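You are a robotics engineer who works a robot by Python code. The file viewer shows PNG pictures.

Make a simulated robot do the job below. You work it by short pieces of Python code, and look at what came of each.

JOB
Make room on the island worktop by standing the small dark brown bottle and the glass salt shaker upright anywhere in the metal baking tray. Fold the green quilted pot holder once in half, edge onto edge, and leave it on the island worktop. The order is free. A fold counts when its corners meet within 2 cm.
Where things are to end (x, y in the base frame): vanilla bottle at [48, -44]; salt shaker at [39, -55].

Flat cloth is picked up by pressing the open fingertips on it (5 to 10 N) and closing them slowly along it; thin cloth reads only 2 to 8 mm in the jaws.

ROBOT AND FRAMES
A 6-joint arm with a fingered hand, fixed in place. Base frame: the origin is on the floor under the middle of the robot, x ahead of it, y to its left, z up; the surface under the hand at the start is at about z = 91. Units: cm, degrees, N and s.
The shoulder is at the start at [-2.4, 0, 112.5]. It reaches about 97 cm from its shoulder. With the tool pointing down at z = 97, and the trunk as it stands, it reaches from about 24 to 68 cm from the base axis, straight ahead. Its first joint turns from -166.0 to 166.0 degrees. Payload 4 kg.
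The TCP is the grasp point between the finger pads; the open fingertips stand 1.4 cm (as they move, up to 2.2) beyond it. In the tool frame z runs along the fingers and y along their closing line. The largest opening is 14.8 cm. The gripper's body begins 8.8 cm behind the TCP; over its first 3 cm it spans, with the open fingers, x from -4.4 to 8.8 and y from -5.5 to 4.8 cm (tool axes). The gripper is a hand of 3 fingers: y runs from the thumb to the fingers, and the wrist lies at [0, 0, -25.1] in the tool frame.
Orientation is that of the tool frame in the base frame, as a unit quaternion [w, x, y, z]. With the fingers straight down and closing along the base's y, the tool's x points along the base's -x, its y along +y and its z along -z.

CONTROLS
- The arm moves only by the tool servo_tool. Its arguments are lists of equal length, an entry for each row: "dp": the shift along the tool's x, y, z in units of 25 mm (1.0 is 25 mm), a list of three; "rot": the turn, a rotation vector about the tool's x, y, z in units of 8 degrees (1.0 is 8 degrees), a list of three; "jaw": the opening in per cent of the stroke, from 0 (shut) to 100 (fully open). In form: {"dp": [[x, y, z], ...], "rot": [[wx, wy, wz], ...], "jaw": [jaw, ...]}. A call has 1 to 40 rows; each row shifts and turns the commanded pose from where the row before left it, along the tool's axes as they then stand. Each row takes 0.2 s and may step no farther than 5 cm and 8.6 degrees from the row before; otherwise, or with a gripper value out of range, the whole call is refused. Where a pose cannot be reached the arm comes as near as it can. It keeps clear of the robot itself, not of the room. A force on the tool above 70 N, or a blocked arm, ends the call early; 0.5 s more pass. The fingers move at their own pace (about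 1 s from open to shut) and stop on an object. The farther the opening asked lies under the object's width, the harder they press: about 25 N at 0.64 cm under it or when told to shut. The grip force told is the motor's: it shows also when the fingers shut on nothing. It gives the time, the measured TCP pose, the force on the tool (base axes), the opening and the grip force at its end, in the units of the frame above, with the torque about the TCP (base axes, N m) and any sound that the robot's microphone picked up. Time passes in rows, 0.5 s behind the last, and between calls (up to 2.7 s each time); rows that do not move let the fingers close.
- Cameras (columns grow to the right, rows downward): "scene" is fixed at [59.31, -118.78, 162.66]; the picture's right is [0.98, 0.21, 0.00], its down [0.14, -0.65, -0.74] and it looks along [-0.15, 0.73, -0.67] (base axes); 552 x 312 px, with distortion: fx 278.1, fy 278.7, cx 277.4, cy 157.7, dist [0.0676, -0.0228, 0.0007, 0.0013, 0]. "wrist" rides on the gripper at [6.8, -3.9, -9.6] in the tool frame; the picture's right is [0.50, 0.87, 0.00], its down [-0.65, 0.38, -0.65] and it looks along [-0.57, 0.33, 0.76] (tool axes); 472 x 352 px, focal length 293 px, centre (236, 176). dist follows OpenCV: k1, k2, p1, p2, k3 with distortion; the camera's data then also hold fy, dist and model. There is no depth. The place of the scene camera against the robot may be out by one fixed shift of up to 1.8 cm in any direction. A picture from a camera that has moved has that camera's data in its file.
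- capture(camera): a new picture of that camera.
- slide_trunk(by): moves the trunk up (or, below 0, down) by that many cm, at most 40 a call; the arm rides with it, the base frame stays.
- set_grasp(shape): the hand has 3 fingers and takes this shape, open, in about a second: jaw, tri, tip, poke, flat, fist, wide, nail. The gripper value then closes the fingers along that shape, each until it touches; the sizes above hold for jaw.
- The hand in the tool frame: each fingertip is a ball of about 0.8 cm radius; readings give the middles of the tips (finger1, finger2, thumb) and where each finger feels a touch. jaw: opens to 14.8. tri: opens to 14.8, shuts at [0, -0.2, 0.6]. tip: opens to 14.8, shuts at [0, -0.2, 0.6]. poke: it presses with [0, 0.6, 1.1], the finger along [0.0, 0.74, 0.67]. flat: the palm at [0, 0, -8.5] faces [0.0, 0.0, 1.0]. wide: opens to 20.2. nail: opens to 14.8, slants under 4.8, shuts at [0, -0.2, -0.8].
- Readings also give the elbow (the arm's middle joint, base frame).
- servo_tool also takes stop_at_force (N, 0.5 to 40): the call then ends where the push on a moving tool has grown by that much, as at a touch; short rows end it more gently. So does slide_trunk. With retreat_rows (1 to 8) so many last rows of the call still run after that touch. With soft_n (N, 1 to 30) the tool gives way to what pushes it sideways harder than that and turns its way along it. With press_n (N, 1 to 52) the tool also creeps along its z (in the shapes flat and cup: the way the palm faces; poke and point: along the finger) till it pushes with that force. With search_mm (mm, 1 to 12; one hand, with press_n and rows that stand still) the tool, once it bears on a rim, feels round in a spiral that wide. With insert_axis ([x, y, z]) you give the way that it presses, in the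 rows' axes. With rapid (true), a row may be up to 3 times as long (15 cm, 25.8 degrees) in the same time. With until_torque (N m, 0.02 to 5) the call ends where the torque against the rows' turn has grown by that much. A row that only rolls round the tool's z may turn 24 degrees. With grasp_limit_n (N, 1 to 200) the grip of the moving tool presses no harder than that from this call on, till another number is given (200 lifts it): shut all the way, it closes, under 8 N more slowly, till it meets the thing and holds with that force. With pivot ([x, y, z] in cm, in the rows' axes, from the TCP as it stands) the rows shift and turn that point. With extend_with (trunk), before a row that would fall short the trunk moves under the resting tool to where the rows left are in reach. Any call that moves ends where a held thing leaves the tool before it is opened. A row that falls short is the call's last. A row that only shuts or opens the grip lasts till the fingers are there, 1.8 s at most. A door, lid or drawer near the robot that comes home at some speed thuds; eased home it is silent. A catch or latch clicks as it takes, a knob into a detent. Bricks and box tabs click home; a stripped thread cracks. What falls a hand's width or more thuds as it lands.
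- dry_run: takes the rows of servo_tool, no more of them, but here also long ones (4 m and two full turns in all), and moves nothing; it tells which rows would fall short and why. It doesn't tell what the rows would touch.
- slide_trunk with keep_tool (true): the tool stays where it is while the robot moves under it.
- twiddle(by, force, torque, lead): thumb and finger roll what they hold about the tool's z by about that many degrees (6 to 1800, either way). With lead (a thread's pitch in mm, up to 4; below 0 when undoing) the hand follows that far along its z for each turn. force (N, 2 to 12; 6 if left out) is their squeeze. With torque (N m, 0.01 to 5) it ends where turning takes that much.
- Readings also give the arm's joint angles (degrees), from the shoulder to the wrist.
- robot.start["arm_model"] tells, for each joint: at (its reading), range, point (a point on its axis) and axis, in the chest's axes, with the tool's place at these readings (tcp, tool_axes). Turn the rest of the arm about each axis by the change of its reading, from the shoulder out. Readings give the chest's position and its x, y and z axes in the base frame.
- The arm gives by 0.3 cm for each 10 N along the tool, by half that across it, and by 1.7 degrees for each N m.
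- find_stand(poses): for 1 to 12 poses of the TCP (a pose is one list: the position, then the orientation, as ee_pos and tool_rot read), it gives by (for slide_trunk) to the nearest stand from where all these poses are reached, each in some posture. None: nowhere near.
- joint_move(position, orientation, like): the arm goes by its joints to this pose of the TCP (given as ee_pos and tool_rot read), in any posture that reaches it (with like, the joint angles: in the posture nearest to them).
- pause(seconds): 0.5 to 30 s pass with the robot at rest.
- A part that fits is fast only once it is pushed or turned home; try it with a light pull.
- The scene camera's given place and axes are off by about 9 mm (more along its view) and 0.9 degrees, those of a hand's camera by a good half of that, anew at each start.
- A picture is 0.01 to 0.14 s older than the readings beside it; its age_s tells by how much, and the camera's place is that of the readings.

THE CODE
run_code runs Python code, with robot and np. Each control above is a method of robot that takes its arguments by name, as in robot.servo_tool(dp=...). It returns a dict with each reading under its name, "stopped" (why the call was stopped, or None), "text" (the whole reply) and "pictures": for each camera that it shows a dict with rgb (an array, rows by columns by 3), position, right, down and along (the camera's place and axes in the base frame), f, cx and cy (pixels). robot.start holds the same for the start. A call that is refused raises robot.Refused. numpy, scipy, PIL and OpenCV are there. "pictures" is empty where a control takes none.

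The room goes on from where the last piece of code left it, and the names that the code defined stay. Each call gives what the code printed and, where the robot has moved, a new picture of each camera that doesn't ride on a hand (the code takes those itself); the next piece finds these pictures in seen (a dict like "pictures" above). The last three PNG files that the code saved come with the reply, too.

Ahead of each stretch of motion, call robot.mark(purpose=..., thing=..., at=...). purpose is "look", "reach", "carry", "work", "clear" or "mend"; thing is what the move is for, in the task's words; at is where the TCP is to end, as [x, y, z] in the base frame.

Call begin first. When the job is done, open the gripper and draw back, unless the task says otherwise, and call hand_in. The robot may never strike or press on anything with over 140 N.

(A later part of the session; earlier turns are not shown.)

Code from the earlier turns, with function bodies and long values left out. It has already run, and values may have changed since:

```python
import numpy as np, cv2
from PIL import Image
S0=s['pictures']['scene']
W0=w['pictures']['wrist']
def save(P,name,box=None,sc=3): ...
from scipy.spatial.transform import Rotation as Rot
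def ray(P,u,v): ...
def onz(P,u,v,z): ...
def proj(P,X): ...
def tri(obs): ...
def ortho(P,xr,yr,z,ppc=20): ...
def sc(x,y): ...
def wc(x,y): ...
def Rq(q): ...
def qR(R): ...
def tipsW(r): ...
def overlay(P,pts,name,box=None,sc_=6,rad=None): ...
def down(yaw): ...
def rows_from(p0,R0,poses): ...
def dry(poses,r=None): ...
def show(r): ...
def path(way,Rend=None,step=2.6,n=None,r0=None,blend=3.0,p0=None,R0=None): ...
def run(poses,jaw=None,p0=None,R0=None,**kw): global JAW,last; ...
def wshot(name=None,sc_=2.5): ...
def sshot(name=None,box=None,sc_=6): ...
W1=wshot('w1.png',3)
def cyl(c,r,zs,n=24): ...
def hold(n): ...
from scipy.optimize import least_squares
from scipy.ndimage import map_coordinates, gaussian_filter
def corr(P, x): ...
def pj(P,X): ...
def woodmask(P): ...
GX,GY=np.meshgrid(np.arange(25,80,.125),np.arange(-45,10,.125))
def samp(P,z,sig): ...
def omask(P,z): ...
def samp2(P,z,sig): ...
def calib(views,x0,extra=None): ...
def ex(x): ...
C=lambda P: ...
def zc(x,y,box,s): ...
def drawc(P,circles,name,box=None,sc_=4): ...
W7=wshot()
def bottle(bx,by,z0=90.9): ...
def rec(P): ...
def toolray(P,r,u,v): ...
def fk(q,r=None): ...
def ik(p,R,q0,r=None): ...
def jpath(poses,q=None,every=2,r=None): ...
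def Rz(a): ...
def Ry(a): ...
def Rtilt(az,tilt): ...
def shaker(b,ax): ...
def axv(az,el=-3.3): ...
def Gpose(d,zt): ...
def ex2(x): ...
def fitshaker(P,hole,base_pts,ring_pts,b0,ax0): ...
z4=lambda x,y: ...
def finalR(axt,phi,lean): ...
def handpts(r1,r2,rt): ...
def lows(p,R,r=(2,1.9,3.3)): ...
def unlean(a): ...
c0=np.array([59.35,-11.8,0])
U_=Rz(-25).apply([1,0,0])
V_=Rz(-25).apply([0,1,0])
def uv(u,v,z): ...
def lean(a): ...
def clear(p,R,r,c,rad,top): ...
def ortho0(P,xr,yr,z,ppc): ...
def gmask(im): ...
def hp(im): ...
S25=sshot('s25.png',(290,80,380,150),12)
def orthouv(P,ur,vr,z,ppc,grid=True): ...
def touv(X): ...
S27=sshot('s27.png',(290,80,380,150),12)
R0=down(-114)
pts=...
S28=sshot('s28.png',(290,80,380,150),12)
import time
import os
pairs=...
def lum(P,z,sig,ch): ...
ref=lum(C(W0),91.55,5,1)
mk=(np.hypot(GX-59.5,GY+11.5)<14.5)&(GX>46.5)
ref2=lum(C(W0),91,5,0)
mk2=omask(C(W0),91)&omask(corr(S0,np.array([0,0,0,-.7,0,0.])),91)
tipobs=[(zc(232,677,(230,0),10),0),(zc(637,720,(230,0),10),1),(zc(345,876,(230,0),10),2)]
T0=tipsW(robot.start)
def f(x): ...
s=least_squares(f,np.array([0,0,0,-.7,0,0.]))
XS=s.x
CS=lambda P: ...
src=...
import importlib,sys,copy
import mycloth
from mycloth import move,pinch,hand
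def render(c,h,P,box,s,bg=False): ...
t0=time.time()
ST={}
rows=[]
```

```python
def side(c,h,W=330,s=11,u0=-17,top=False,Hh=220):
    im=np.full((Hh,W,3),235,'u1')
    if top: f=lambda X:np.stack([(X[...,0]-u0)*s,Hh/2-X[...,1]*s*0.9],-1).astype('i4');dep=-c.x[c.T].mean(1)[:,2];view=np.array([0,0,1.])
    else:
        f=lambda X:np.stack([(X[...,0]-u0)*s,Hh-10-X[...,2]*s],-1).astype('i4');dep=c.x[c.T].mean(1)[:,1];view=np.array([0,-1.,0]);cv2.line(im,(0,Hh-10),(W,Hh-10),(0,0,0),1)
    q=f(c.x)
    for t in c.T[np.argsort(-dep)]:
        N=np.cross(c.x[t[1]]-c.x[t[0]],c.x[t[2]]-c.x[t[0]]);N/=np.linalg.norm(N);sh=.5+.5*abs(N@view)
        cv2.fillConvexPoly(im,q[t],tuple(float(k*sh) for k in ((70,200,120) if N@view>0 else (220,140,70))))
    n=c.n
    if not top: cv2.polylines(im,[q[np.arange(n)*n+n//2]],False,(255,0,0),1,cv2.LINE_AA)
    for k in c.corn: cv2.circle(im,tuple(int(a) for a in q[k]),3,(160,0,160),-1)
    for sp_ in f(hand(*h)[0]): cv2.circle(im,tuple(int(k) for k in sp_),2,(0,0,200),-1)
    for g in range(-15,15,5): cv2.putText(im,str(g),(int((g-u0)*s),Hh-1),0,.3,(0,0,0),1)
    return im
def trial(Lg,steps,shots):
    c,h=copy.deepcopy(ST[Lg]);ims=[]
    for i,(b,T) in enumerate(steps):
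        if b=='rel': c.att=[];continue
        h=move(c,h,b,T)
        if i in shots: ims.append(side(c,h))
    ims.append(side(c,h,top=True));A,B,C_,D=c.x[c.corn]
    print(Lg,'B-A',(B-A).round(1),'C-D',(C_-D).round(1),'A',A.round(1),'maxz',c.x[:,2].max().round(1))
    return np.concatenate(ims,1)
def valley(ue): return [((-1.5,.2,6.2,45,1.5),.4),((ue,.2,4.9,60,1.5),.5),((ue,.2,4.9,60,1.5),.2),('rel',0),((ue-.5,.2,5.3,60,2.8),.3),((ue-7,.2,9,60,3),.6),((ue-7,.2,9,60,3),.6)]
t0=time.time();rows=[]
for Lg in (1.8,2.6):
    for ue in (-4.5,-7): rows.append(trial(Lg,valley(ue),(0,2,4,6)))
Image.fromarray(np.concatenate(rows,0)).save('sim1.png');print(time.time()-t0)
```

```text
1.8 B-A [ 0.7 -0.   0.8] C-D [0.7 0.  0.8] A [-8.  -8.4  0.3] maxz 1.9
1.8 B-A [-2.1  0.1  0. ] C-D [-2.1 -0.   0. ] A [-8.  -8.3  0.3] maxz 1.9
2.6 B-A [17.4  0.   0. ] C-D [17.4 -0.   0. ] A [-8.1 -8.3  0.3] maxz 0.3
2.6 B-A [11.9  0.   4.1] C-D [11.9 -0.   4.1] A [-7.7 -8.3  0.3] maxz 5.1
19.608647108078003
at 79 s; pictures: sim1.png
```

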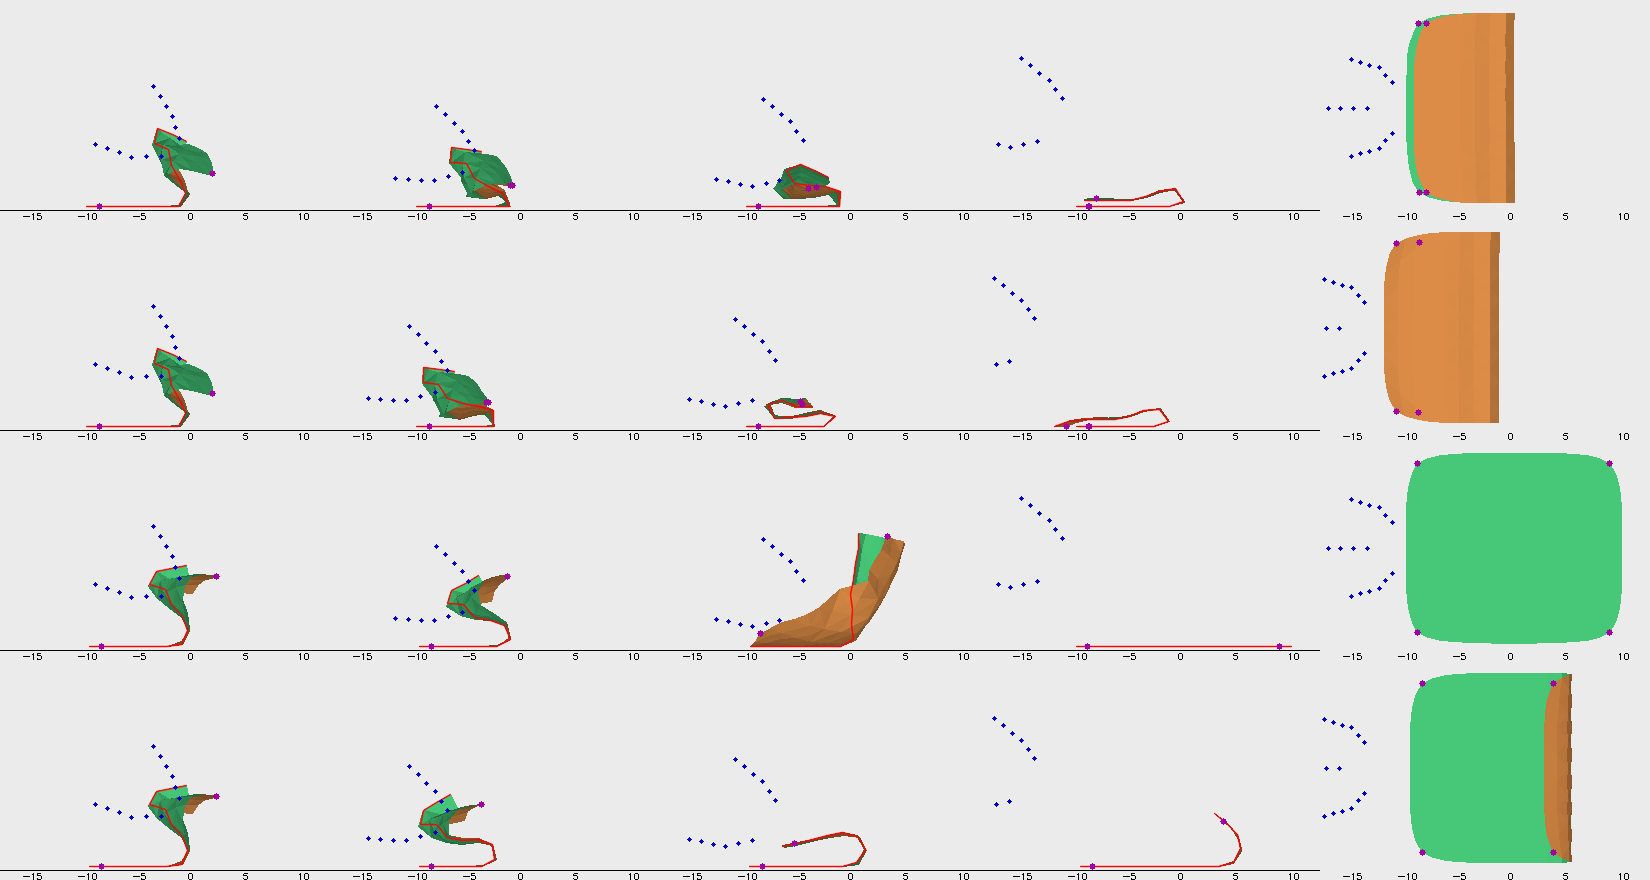

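```python
mount=[((3,.2,11,35,1.5),.5),((3,.2,15.5,45,1.5),.5),((0,.2,14.5,45,1.5),.4),((-4,.2,10.5,45,1.5),.5),((-5,.2,7.5,25,1.5),.5),((-2.5,.2,5,5,1.5),.5),((1,.2,3.0,0,1.5),.5),((3.4,.2,2.7,0,3.9),.6),('rel',0),((3.4,.2,8,0,3.9),.5),((3.4,.2,8,0,3.9),.5)]
t0=time.time();rows=[]
for Lg in (1.8,2.6):
    im=trial(Lg,mount,(0,1,2,3,4,5,6,7,10));rows+=[im[:,:1650],im[:,1650:]]
Image.fromarray(np.concatenate(rows,0)).save('sim2.png');print(time.time()-t0)
```

```text
1.8 B-A [17.4 -0.   0. ] C-D [17.4 -0.   0. ] A [-12.1  -8.3   0.3] maxz 0.3
2.6 B-A [0.8 0.  0.7] C-D [ 0.8 -0.   0.7] A [ 4.7 -8.5  0.3] maxz 2.9
17.10953164100647
at 79 s; pictures: sim2.png
```

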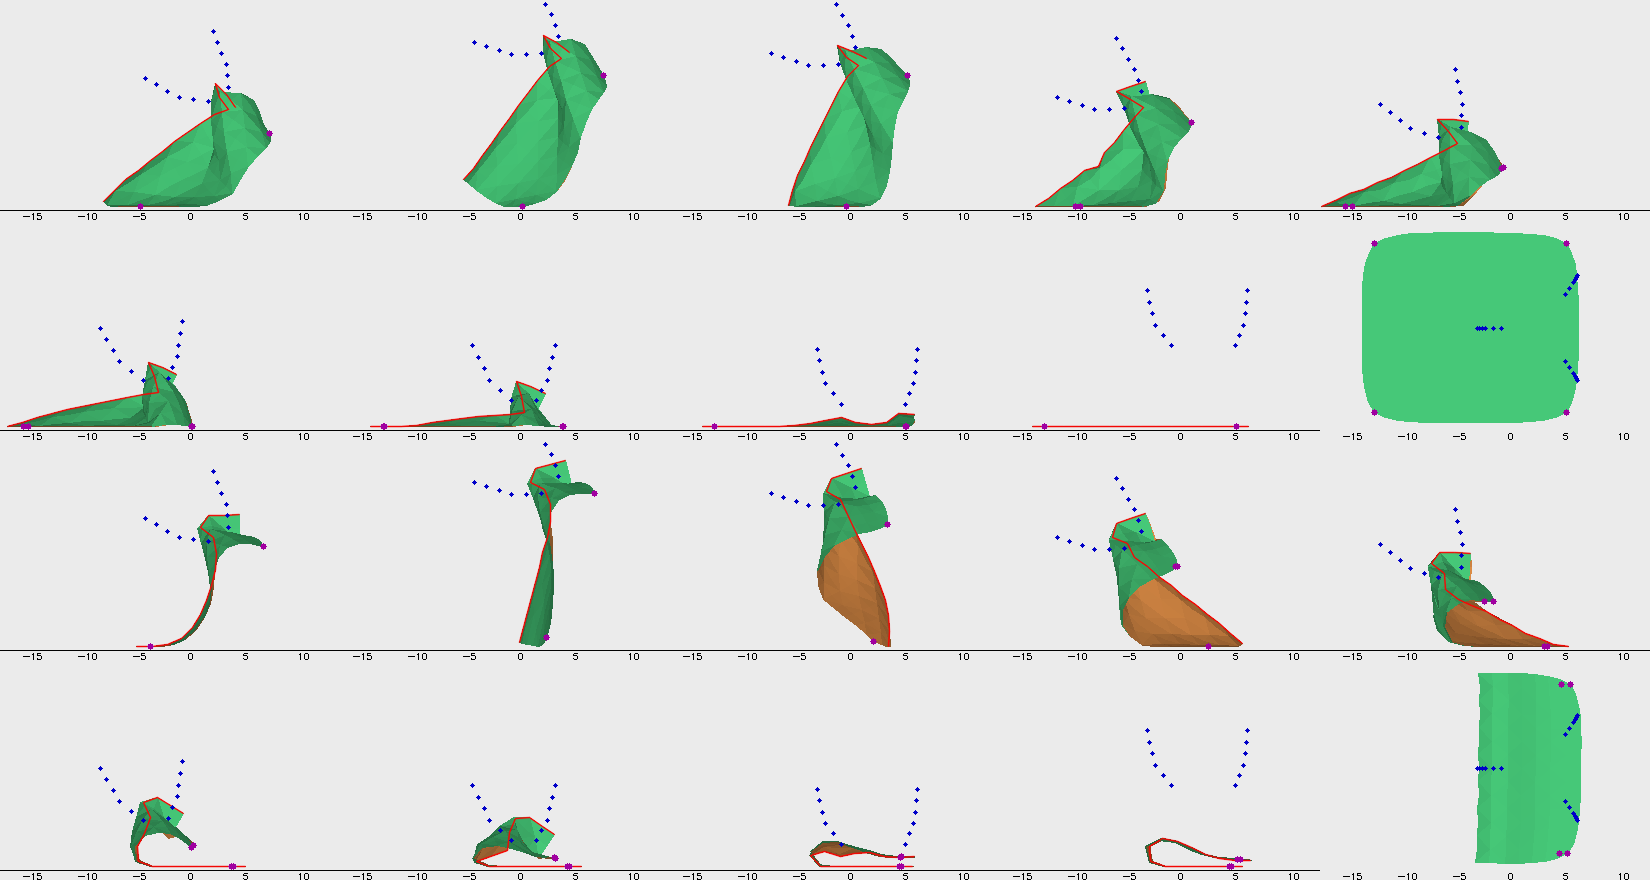

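```python
for Lg in (2.0,2.3,2.9):
    c,h=pinch(Lg)
    for b in ((4.45,.2,4.1,8.5,1.5),(3.3,.2,5.6,18,1.5),(1.97,.2,6.0,26,1.5)): h=move(c,h,b,0.35)
    move(c,h,h,0.3);ST[Lg]=(c,h)
mount=[((2.5,.2,11,40,1.5),.5),((3,.2,16.3,50,1.5),.6),((0,.2,14.5,50,1.5),.4),((-4,.2,10.5,48,1.5),.5),((-5,.2,7.5,28,1.5),.5),((-2.5,.2,5,5,1.5),.5),((0.5,.2,3.0,0,1.5),.5),((2.9,.2,2.7,0,3.9),.6),('rel',0),((2.9,.2,8,0,3.9),.5),((2.9,.2,8,0,3.9),.5)]
rows=[]
for Lg in (2.0,2.3,2.9):
    im=trial(Lg,mount,(0,1,2,3,4,5,6,7,10));rows+=[im[:,:1650],im[:,1650:]]
Image.fromarray(np.concatenate(rows,0)).save('sim2.png')
q=jpath([(uv(b[0],b[1],91+b[2]),lean(-b[3])*R0) for b,T in mount if b!='rel'],every=1)
```

```text
2.0 B-A [  9.9 -14.4   0. ] C-D [  8.  -12.8   1.8] A [-11.8   3.3   0.3] maxz 2.4
2.3 B-A [ 1.7 -6.5  1.9] C-D [10.  -2.8  0. ] A [-2.4 -1.9  0.5] maxz 5.6
2.9 B-A [-5.7  0.3  1.3] C-D [-6.4  0.2  1.2] A [ 4.9 -8.3  0.3] maxz 3.1
0 [ 61.7 -12.7 102. ] [  7.  24. 103. -57.  13.  70.] 0.0
1 [ 62.2 -12.9 107.3] [  6.  18. 108. -98.  14. 110.] 0.0
2 [ 59.4 -11.6 105.5] [   5.   17.  114. -114.   17.  128.] 0.0
3 [ 55.8  -9.9 101.5] [   3.   17.  122. -126.   20.  143.] 0.0
4 [54.9 -9.5 98.5] [  6.  21. 110. -29.  17.  44.] 0.0
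5 [ 57.2 -10.6  96. ] [10. 35. 83. -0. 50. 14.] 0.0
6 [ 59.9 -11.8  94. ] [11. 44. 69.  2. 60. 12.] 0.0
7 [ 62.1 -12.8  93.7] [11. 48. 61.  2. 64. 12.] 0.0
8 [ 62.1 -12.8  99. ] [12. 45. 58.  2. 70. 12.] 0.0
9 [ 62.1 -12.8  99. ] [12. 45. 58.  2. 70. 12.] 0.0
at 79 s; pictures: sim2.png
```

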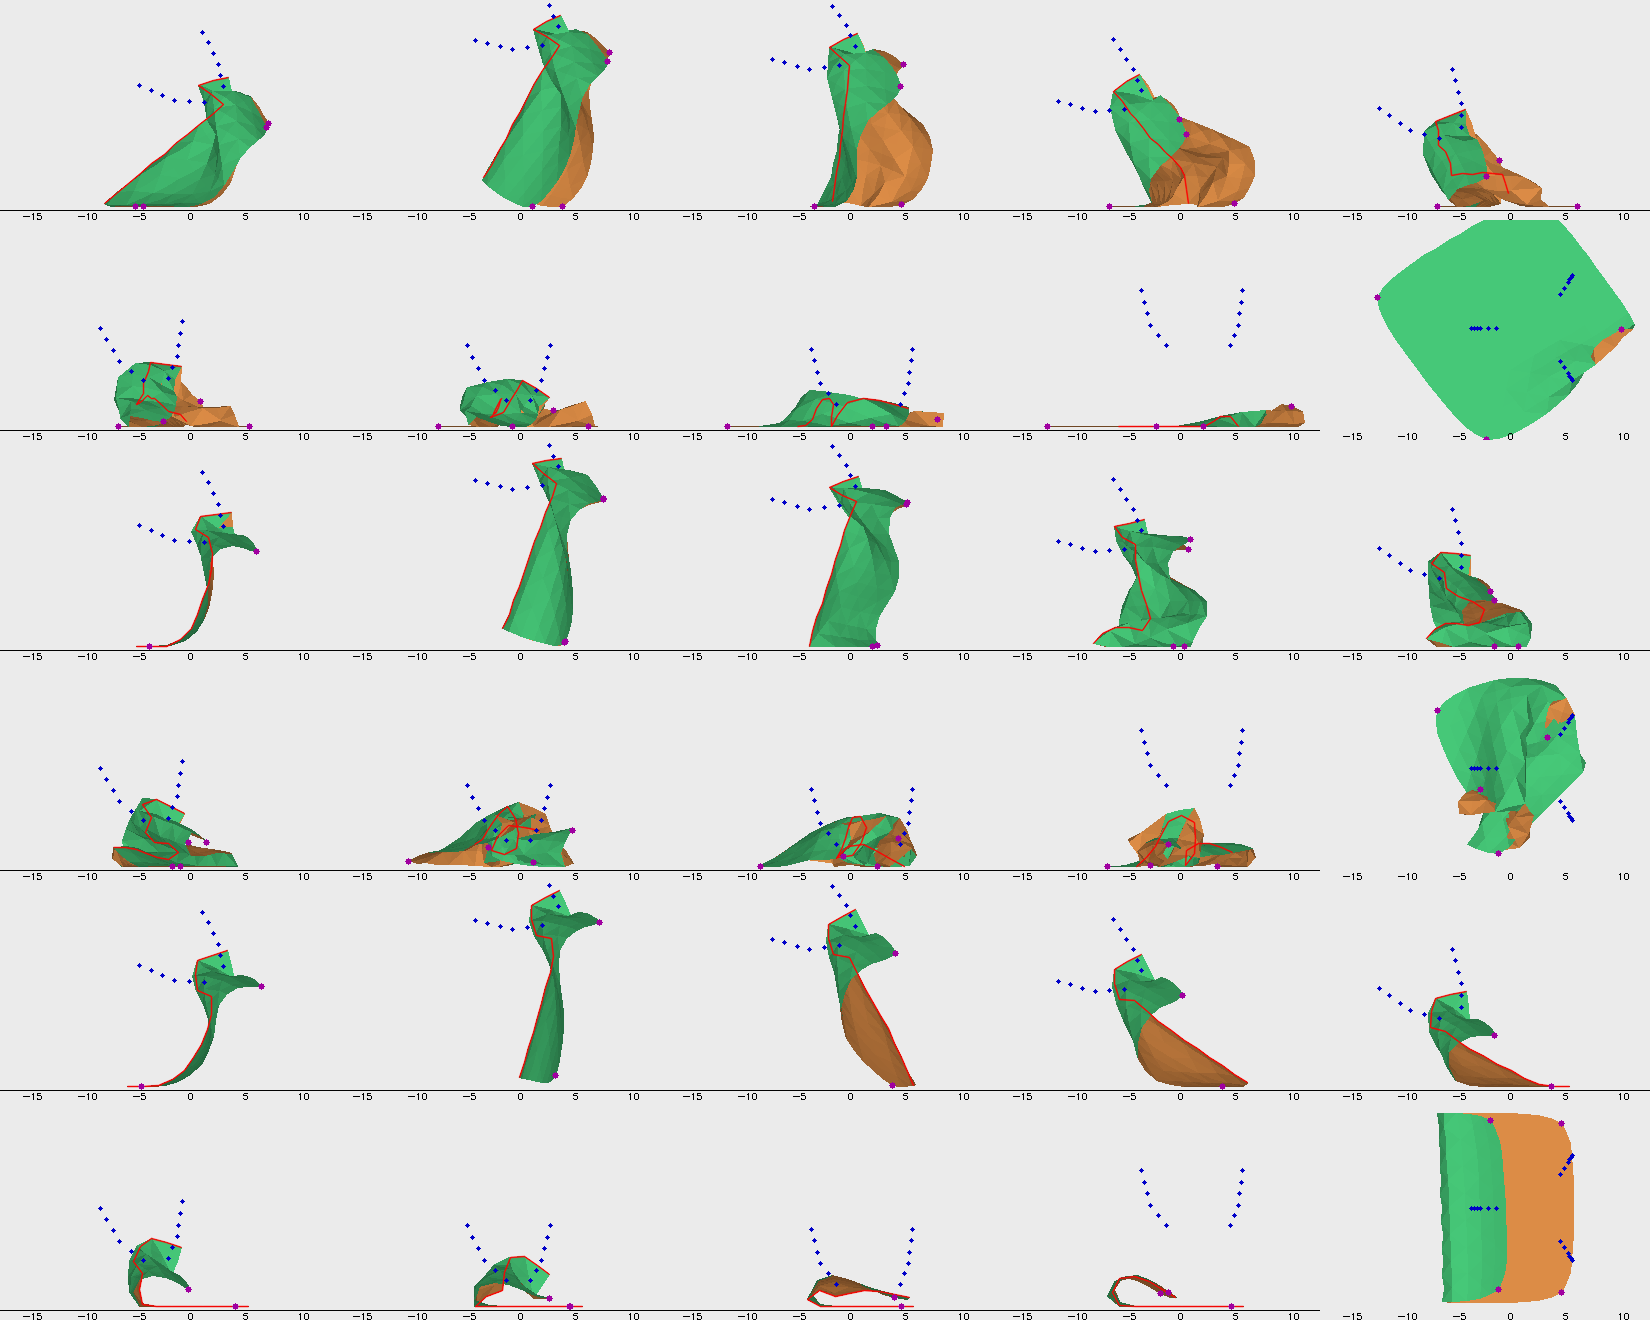

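```python
src2=src.replace("for j,i in s.att: G[j]+=1.5e5*(tips[i]+R[:,2]*1.2-P[j])",
"""for idx,w,i,off in s.att: F[idx]+=w[:,None]*(2.5e5*(tips[i]+R@off-w@x[idx]))""")
src2=src2.replace("""            j=np.argmin(np.linalg.norm(P-t,axis=1));s.att.append((j,i))""",
"""            q=s.Q[np.argmin(np.linalg.norm(s.x[s.Q].mean(1)[:,:2]-t[:2],axis=1))];p=s.x[q];a=np.clip((t[0]-p[0,0])/(p[1,0]-p[0,0]),0,1);b=np.clip((t[1]-p[0,1])/(p[3,1]-p[0,1]),0,1)
            e=np.array([np.cos(np.radians((30,150,270)[i])),np.sin(np.radians((30,150,270)[i])),0])
            s.att.append((q,np.array([(1-a)*(1-b),a*(1-b),a*b,(1-a)*b]),i,np.array([0,0,1.15])))""")
src2=src2.replace("f=d*(np.maximum(0.9-L,0)*2e4/L)[:,None];","fn_=np.maximum(0.9-L,0)*2e4;f=d*(fn_/L)[:,None];V=s.W@s.v;vr=V[pr[:,0]]-V[pr[:,1]];f-=vr*np.minimum(s.mc*fn_/(np.sqrt(dt_(vr,vr))+1e-6),120)[:,None];")
src2=src2.replace("s.att=[];s.th=","s.mc=0.5;s.damp=6;s.att=[];s.th=").replace("s.m*6*s.v","s.m*s.damp*s.v")
src2=src2.replace("def pinch(Lg):\n    c=Cloth(Lg);","def pinch(Lg,ks=1.3e5,n=15):\n    c=Cloth(Lg,n=n,u0=-1.7);c.ks=ks;")
src2=src2.replace("h=move(c,h,(4.9,.2,1.85,0,1.5),0.9);","h=move(c,h,(4.9,.2,1.85,0,1.35),0.9);")
open('mycloth2.py','w').write(src2)
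import mycloth2;importlib.reload(mycloth2)
from mycloth2 import move,pinch,hand
rows=[];ST={}
for ks in (1.3e5,3e4):
    row=[]
    for Lg in (1.4,1.8,2.2,2.7):
        c,h=pinch(Lg,ks)
        for b in ((4.45,.2,4.1,8.5,1.35),(3.3,.2,5.6,18,1.35),(1.97,.2,6.0,26,1.35)): h=move(c,h,b,0.35)
        move(c,h,h,0.3);ST[Lg,ks]=(c,h)
        row.append(np.concatenate([render(c,h,CS(S28),(298,95,358,135),7,True),render(c,h,CS(S28),(298,95,358,135),7)],0))
    rows.append(np.concatenate(row,1))
Image.fromarray(np.concatenate(rows,0)).save('sim.png')
```

```text
at 79 s; pictures: sim.png
```

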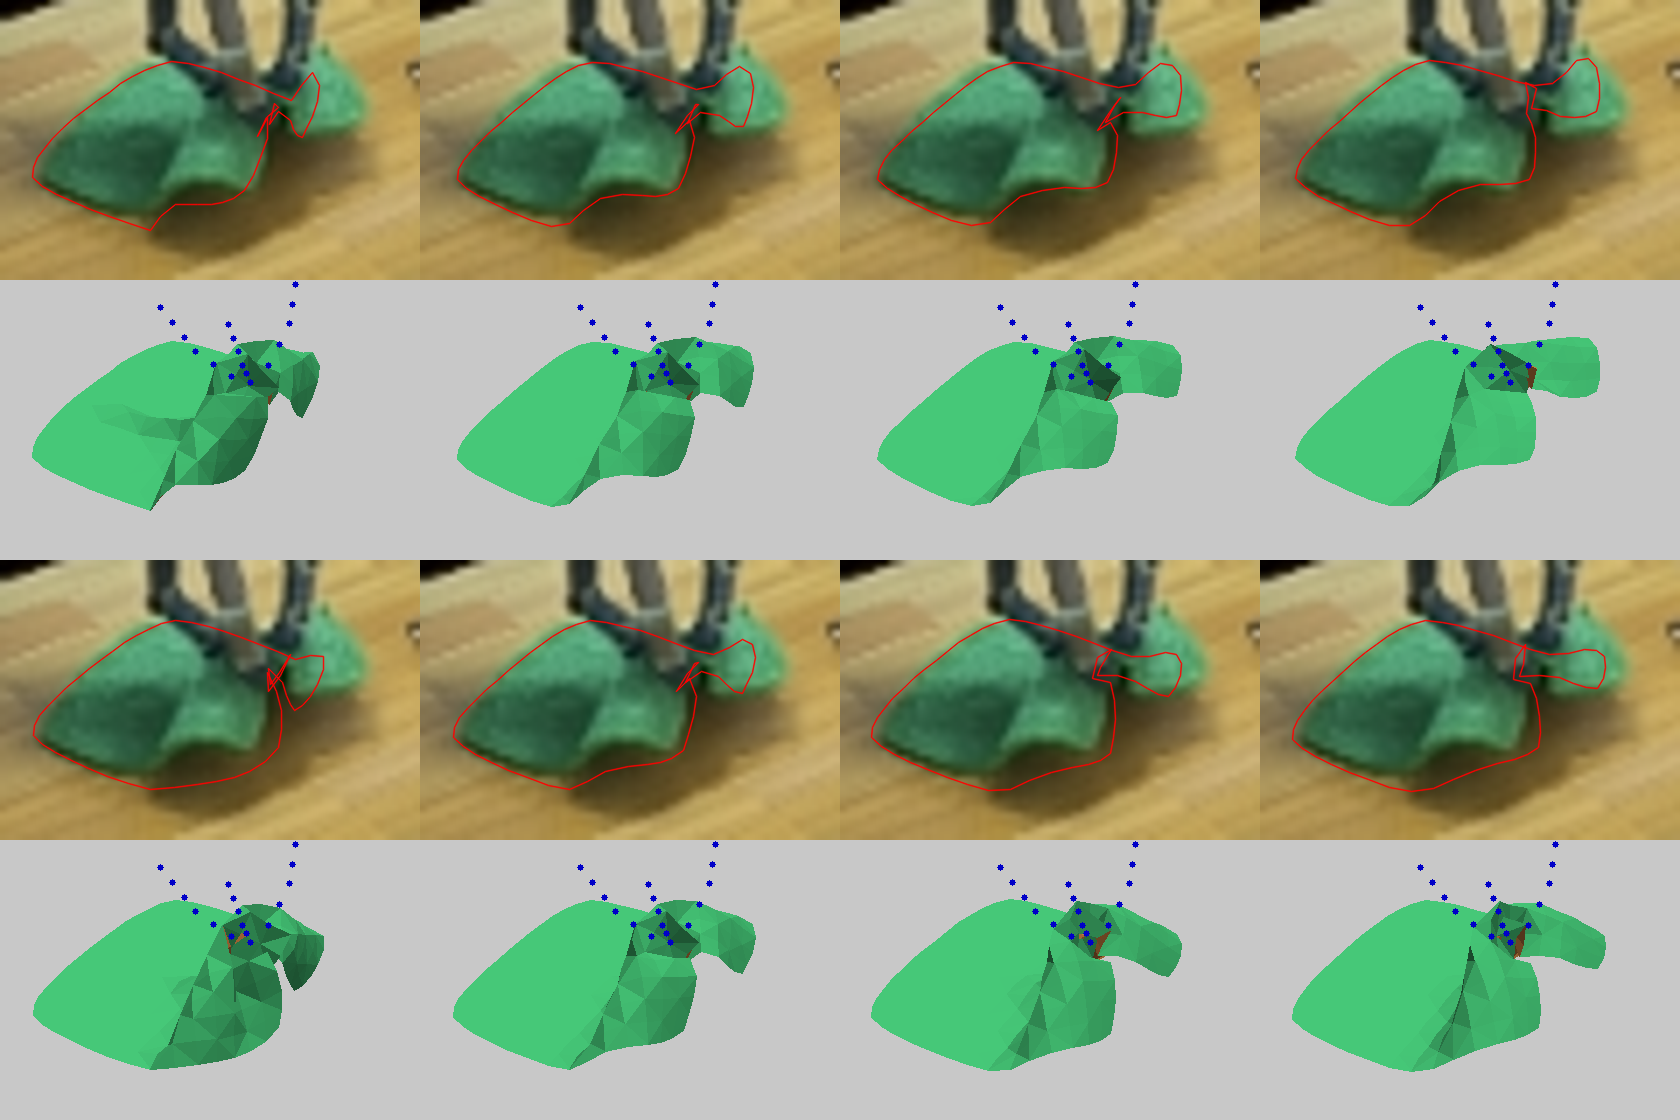

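```python
src3=src2.replace("def __init__(s,Lg,n=15,u0=-1.6,mu=0.3):","def __init__(s,Lg,n=15,u0=-1.6,mu=0.3,dg=2):").replace("if (i+j)%2 else","if ((i+j)%2 if dg==2 else dg) else")
src3=src3.replace("def pinch(Lg,ks=1.3e5,n=15):\n    c=Cloth(Lg,n=n,u0=-1.7);c.ks=ks;","def pinch(Lg,ks=1.3e5,n=15,dg=2):\n    c=Cloth(Lg,n=n,u0=-1.7,dg=dg);c.ks=ks;c.dt=min(4e-4,1.1/np.sqrt(6*ks/c.m));")
# denser contact samples: vertices, edge middles
src3=src3.replace("s.WT=s.W.T.tocsr()","s.W=s.W if n>12 else sp.vstack([sp.eye(N),abs(s.DT)*0.5]).tocsr();s.WT=s.W.T.tocsr()")
open('mycloth3.py','w').write(src3)
import mycloth3;importlib.reload(mycloth3)
from mycloth3 import move,pinch,hand
rows=[];t0=time.time()
for dg in (0,1):
    row=[]
    for Lg,n_ in ((1.2,9),(2.0,9),(1.2,11),(2.0,11)):
        c,h=pinch(Lg,6e5,n_,dg)
        for b in ((4.45,.2,4.1,8.5,1.35),(3.3,.2,5.6,18,1.35),(1.97,.2,6.0,26,1.35)): h=move(c,h,b,0.35)
        move(c,h,h,0.3);ST[Lg,n_,dg]=(c,h)
        row.append(np.concatenate([render(c,h,CS(S28),(298,95,358,135),7,True),render(c,h,CS(S28),(298,95,358,135),7)],0))
    rows.append(np.concatenate(row,1))
Image.fromarray(np.concatenate(rows,0)).save('sim.png');print(time.time()-t0)
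```

```text
43.25689387321472
at 79 s; pictures: sim.png
```

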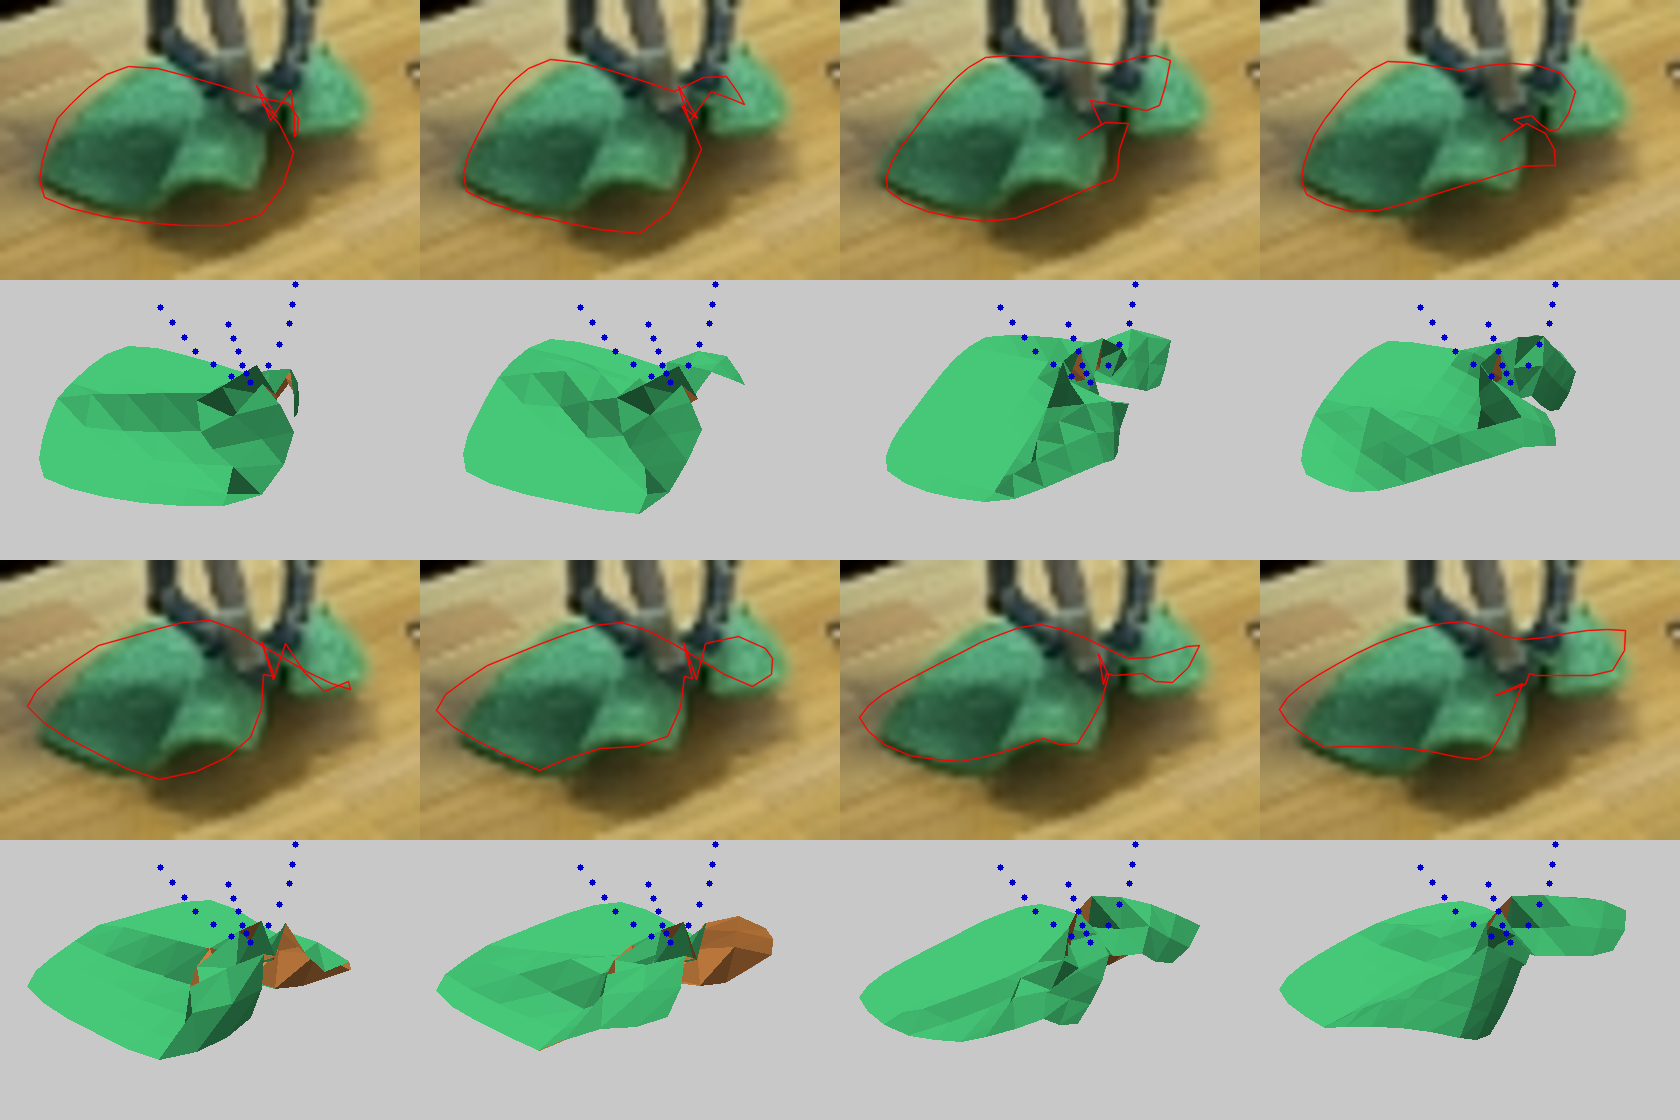

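```python
from mycloth2 import move,pinch,hand
def V1(ue,la=60,z=4.9): return [((-1.5,.2,6.2,45,1.35),.4),((ue,.2,z,la,1.35),.5),((ue,.2,z,la,1.35),.2),('rel',0),((ue-.5,.2,z+.4,la,2.8),.3),((ue-7,.2,9,la,3),.6),((ue-7,.2,9,la,3),.7)]
def V2(ue): return [((-1.5,.2,5.5,30,1.35),.4),((ue,.2,3.3,25,1.35),.5),((ue,.2,3.3,25,1.35),.2),('rel',0),((ue-1,.2,3.8,15,3.8),.3),((ue-10,.2,3.6,0,4.5),.9),((ue-10,.2,8,0,4.5),.8)]
rows=[];t0=time.time()
for Lg in (1.8,2.2,2.7):
    rows.append(trial((Lg,1.3e5),V1(-5.5),(0,2,4,6)));rows.append(trial((Lg,1.3e5),V2(-5.5),(2,4,5,6)))
Image.fromarray(np.concatenate(rows,0)).save('sim1.png');print(time.time()-t0)
```

```text
(1.8, 130000.0) B-A [-2.1  0.   0. ] C-D [-2.1 -0.1  0. ] A [-7.3 -8.5  0.3] maxz 2.0
(1.8, 130000.0) B-A [-5. -0.  0.] C-D [-5.  -0.1  0. ] A [-7.4 -8.4  0.3] maxz 2.0
(2.2, 130000.0) B-A [-0.1  0.4  0.8] C-D [0.6 0.3 0.8] A [-7.1 -8.5  0.3] maxz 2.4
(2.2, 130000.0) B-A [-3.3  2.7  1.9] C-D [-3.3 -2.7  2. ] A [-13.3  -8.4   0.3] maxz 8.3
(2.7, 130000.0) B-A [-10.9   3.6   0.6] C-D [-11.2  -2.3   1.1] A [-7.6 -8.4  0.3] maxz 7.6
(2.7, 130000.0) B-A [-3.6  0.7  4.8] C-D [-3.6 -0.6  4.8] A [-12.9  -8.4   0.3] maxz 8.3
34.94693040847778
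at 79 s; pictures: sim1.png
```

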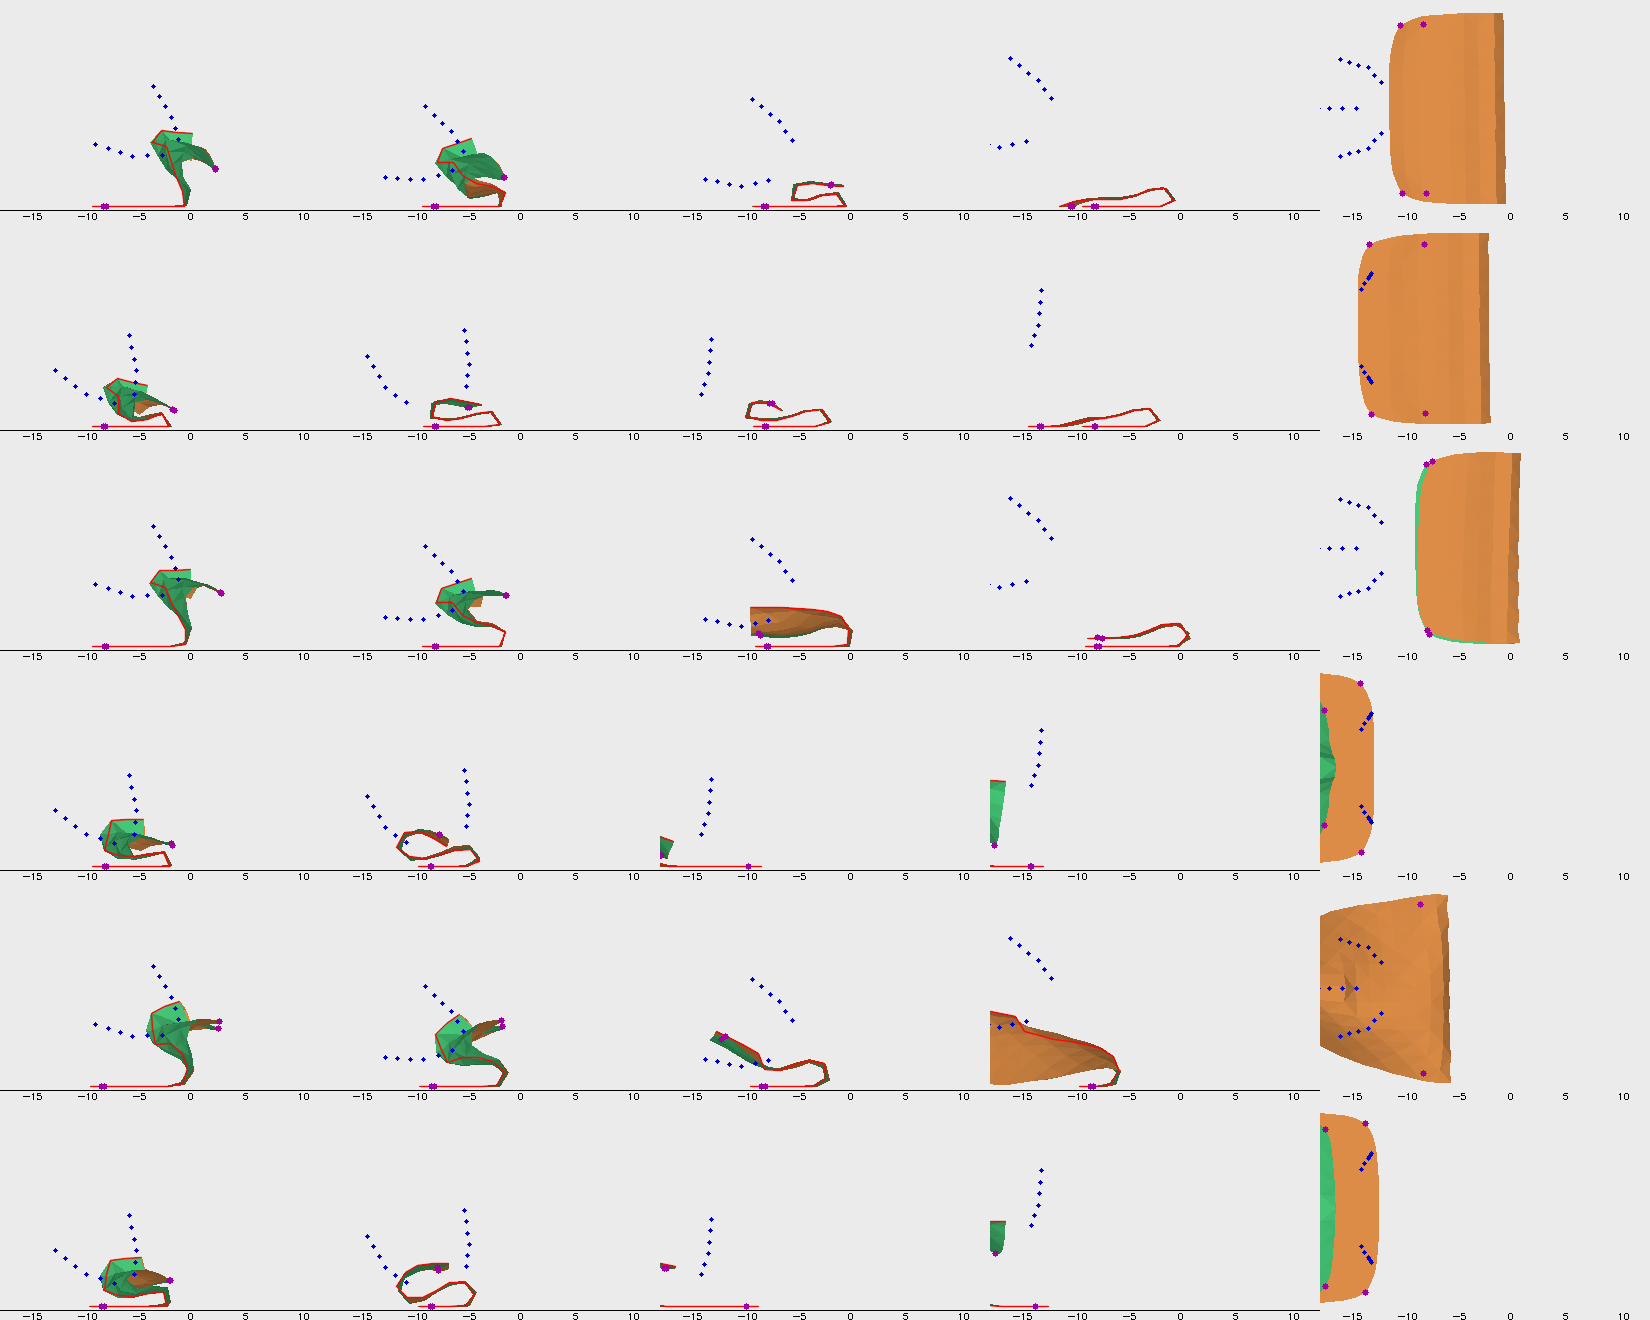

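```python
# flat template from the first hand picture
TP=20;Tm=orthouv(C(W0),(-14,14),(-14,14),91.65,TP,False);m=gmask(Tm);m=cv2.morphologyEx(m,cv2.MORPH_OPEN,np.ones((5,5),'u1'))
cn=max(cv2.findContours(m,cv2.RETR_EXTERNAL,cv2.CHAIN_APPROX_NONE)[0],key=len)[:,0].astype(float)
OUT=np.c_[cn[:,0]/TP-14-0.2,14-cn[:,1]/TP]
def greenf(P):
    g=P['rgb'].astype('f8');return cv2.GaussianBlur((g[...,1]-g[...,0])/(g[...,1]+g[...,0]+20),(0,0),0.6)
def place(pts,x): 
    a=np.radians(x[2]);return pts@np.array([[np.cos(a),np.sin(a)],[-np.sin(a),np.cos(a)]])+x[:2]
def W3(p,z): return c0+p[:,:1]*U_+p[:,1:2]*V_+[0,0,z]
def fitout(P,sel,x0,z=91.5):
    g=greenf(P);pts=OUT[sel][::4]
    def f(x):
        q=pj(P,W3(place(pts,x),z));return map_coordinates(g,[q[:,1],q[:,0]],order=1)-0.07
    return least_squares(f,x0,loss='soft_l1',f_scale=0.05).x
sel=OUT[:,0]<-4.5
x0_=fitout(CS(S0),sel,[0,0,0]);x28=fitout(CS(S28),sel,[0.8,0,3]);print(x0_,x28,fitout(CS(S25),sel,[-1.6,0,0]),fitout(CS(S27),sel,[1,0,3]))
overlay(CS(S28),W3(place(OUT[::8],x28),91.5),'a.png',(295,92,360,138),16)
def foldpath(ue,la,ze,n=12,v=0.2,yaw=0):
    t=np.linspace(0,1,n+1)[1:];s_=0.35*t+0.65*t*t*(3-2*t)
    u=1.9+(ue-1.9)*s_;z=97.1+(ze-97.1)*s_**2.5;l=26+(la-26)*t
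    return [(uv(a,0.2+(v-0.2)*k,b),Rot.from_euler('z',yaw*k,degrees=True)*lean(-c_)*R0) for a,b,c_,k in zip(u,z,l,s_)]
FP=foldpath(-4.4,56,95.7,yaw=3);q=jpath(FP,every=1);print(dry(FP))
print(lows(*FP[-1],(1.4,1.4,1.4))-91,lows(*FP[-1],(3,3,3))-91)
```

```text
[-0.17  0.32  4.18] [0.64 0.28 6.61] [-1.51  0.39  4.14] [0.96 0.21 6.69]
0 [ 60.9 -12.3  97.1] [  8.  29.  97. -21.  20.  34.] 0.0
1 [ 60.5 -12.1  97.1] [  8.  28. 100. -29.  16.  43.] 0.0
2 [ 60.1 -11.9  97.1] [  7.  27. 104. -42.  13.  56.] 0.0
3 [ 59.5 -11.7  97. ] [  7.  26. 107. -63.  11.  77.] 0.0
4 [ 58.9 -11.4  97. ] [  6.  25. 110. -91.  10. 104.] 0.0
5 [ 58.3 -11.1  96.9] [   6.   25.  113. -115.   12.  129.] 0.0
6 [ 57.7 -10.8  96.7] [   5.   24.  116. -131.   16.  145.] 0.0
7 [ 57.1 -10.5  96.5] [   5.   24.  119. -140.   20.  154.] 0.0
8 [ 56.5 -10.3  96.3] [   4.   25.  122. -146.   25.  161.] 0.0
9 [ 56.1 -10.   96. ] [   4.   25.  124. -150.   29.  165.] 0.0
10 [55.7 -9.9 95.8] [   3.   26.  126. -153.   34.  168.] 0.0
11 [55.4 -9.8 95.7] [   3.   27.  127. -155.   39.  170.] 0.0
every row is in reach
fingertips at the last pose, as now bent (base frame): [[56.5, -9.0, 96.2], [55.6, -11.4, 96.1], [54.8, -9.7, 94.4]]
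[ 3.93  5.9   8.2   3.96  5.98  8.32  2.2   1.72  2.08  5.49  4.54 13.18] [ 4.57  6.41  8.49  4.65  6.53  8.63  0.88  0.66  1.48  5.49  4.54 13.18]
at 79 s; pictures: scene, a.png
```

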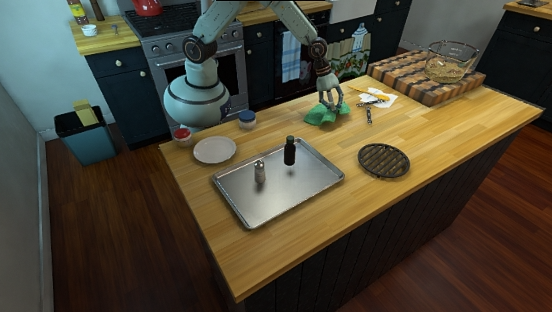

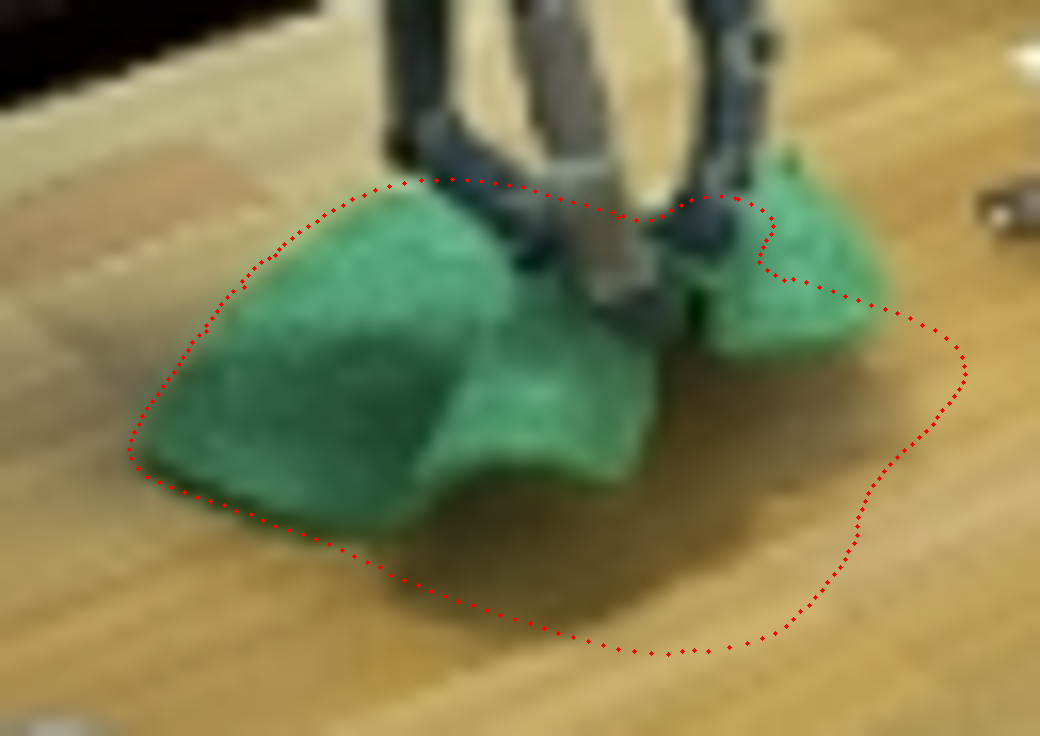

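```python
src4=src2.replace("*8e4/L","*2.2e5/L").replace("2.5e5*(tips[i]","1.2e5*(tips[i]").replace("s.dt=4e-4","s.dt=3.3e-4")
open('mycloth4.py','w').write(src4)
import mycloth4;importlib.reload(mycloth4)
from mycloth4 import move,pinch,hand
t0=time.time()
for Lg in (1.7,2.1,2.5):
    c,h=pinch(Lg)
    for b in ((4.45,.2,4.1,8.5,1.35),(3.3,.2,5.6,18,1.35),(1.97,.2,6.0,26,1.35)): h=move(c,h,b,0.35)
    move(c,h,h,0.2);ST[Lg]=(c,h);print(c.x[c.corn].round(1).tolist())
def V1(ue,la=60,z=4.9): return [((-1.3,.2,5.9,(26+la)/2,1.35),.4),((ue,.2,z,la,1.35),.5),((ue,.2,z,la,1.35),.2),('rel',0),((ue-.5,.2,z+.5,la,2.8),.4),((ue-6,.2,z+3,la,3),.7),((ue-6,.2,z+3,la,3),.7)]
rows=[]
for a in ((-4.4,56,4.7),(-4.4,42,3.9),(-5.4,50,4.3)):
    print(a)
    for Lg in (1.7,2.1,2.5):
        im=trial(Lg,V1(*a),(2,4,5,6));rows.append(im[90:])
Image.fromarray(np.concatenate(rows,0)).save('sim1.png');print(time.time()-t0)
```

```text
[[-7.3, -8.4, 0.3], [5.2, -2.9, 1.6], [5.5, 3.5, 1.9], [-7.5, 8.7, 0.3]]
[[-7.3, -8.4, 0.3], [6.1, -4.3, 3.2], [6.0, 4.6, 3.0], [-7.4, 8.7, 0.3]]
[[-7.3, -8.4, 0.3], [6.4, -4.4, 3.8], [6.4, 4.8, 3.6], [-7.4, 8.7, 0.3]]
(-4.4, 56, 4.7)
1.7 B-A [6.1 0.1 1.9] C-D [6.1 0.1 1.9] A [-7.3 -8.4  0.3] maxz 2.5
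2.1 B-A [1.2 0.5 0.7] C-D [2.  0.4 0.8] A [-7.2 -8.5  0.3] maxz 2.3
2.5 B-A [ 7.7 -0.   1.1] C-D [ 7.5 -0.1  1.2] A [-7.4 -8.4  0.3] maxz 2.8
(-4.4, 42, 3.9)
1.7 B-A [6.1 0.1 1.9] C-D [6.1 0.1 1.9] A [-7.3 -8.4  0.3] maxz 2.5
2.1 B-A [-0.7  0.   0.7] C-D [-0.7 -0.   0.7] A [-7.3 -8.4  0.3] maxz 2.2
2.5 B-A [6.4 0.  0.9] C-D [ 6.4 -0.   0.9] A [-7.2 -8.4  0.3] maxz 2.8
(-5.4, 50, 4.3)
1.7 B-A [ 2.5 -0.   1.7] C-D [ 3.1 -0.1  1.6] A [-7.3 -8.4  0.3] maxz 2.7
2.1 B-A [-2.1  0.   0. ] C-D [-2.1 -0.   0.1] A [-7.3 -8.4  0.3] maxz 2.3
2.5 B-A [ 2.2 -0.   0.7] C-D [2.2 0.  0.7] A [-7.1 -8.4  0.3] maxz 2.7
90.67419862747192
at 79 s; pictures: sim1.png
```

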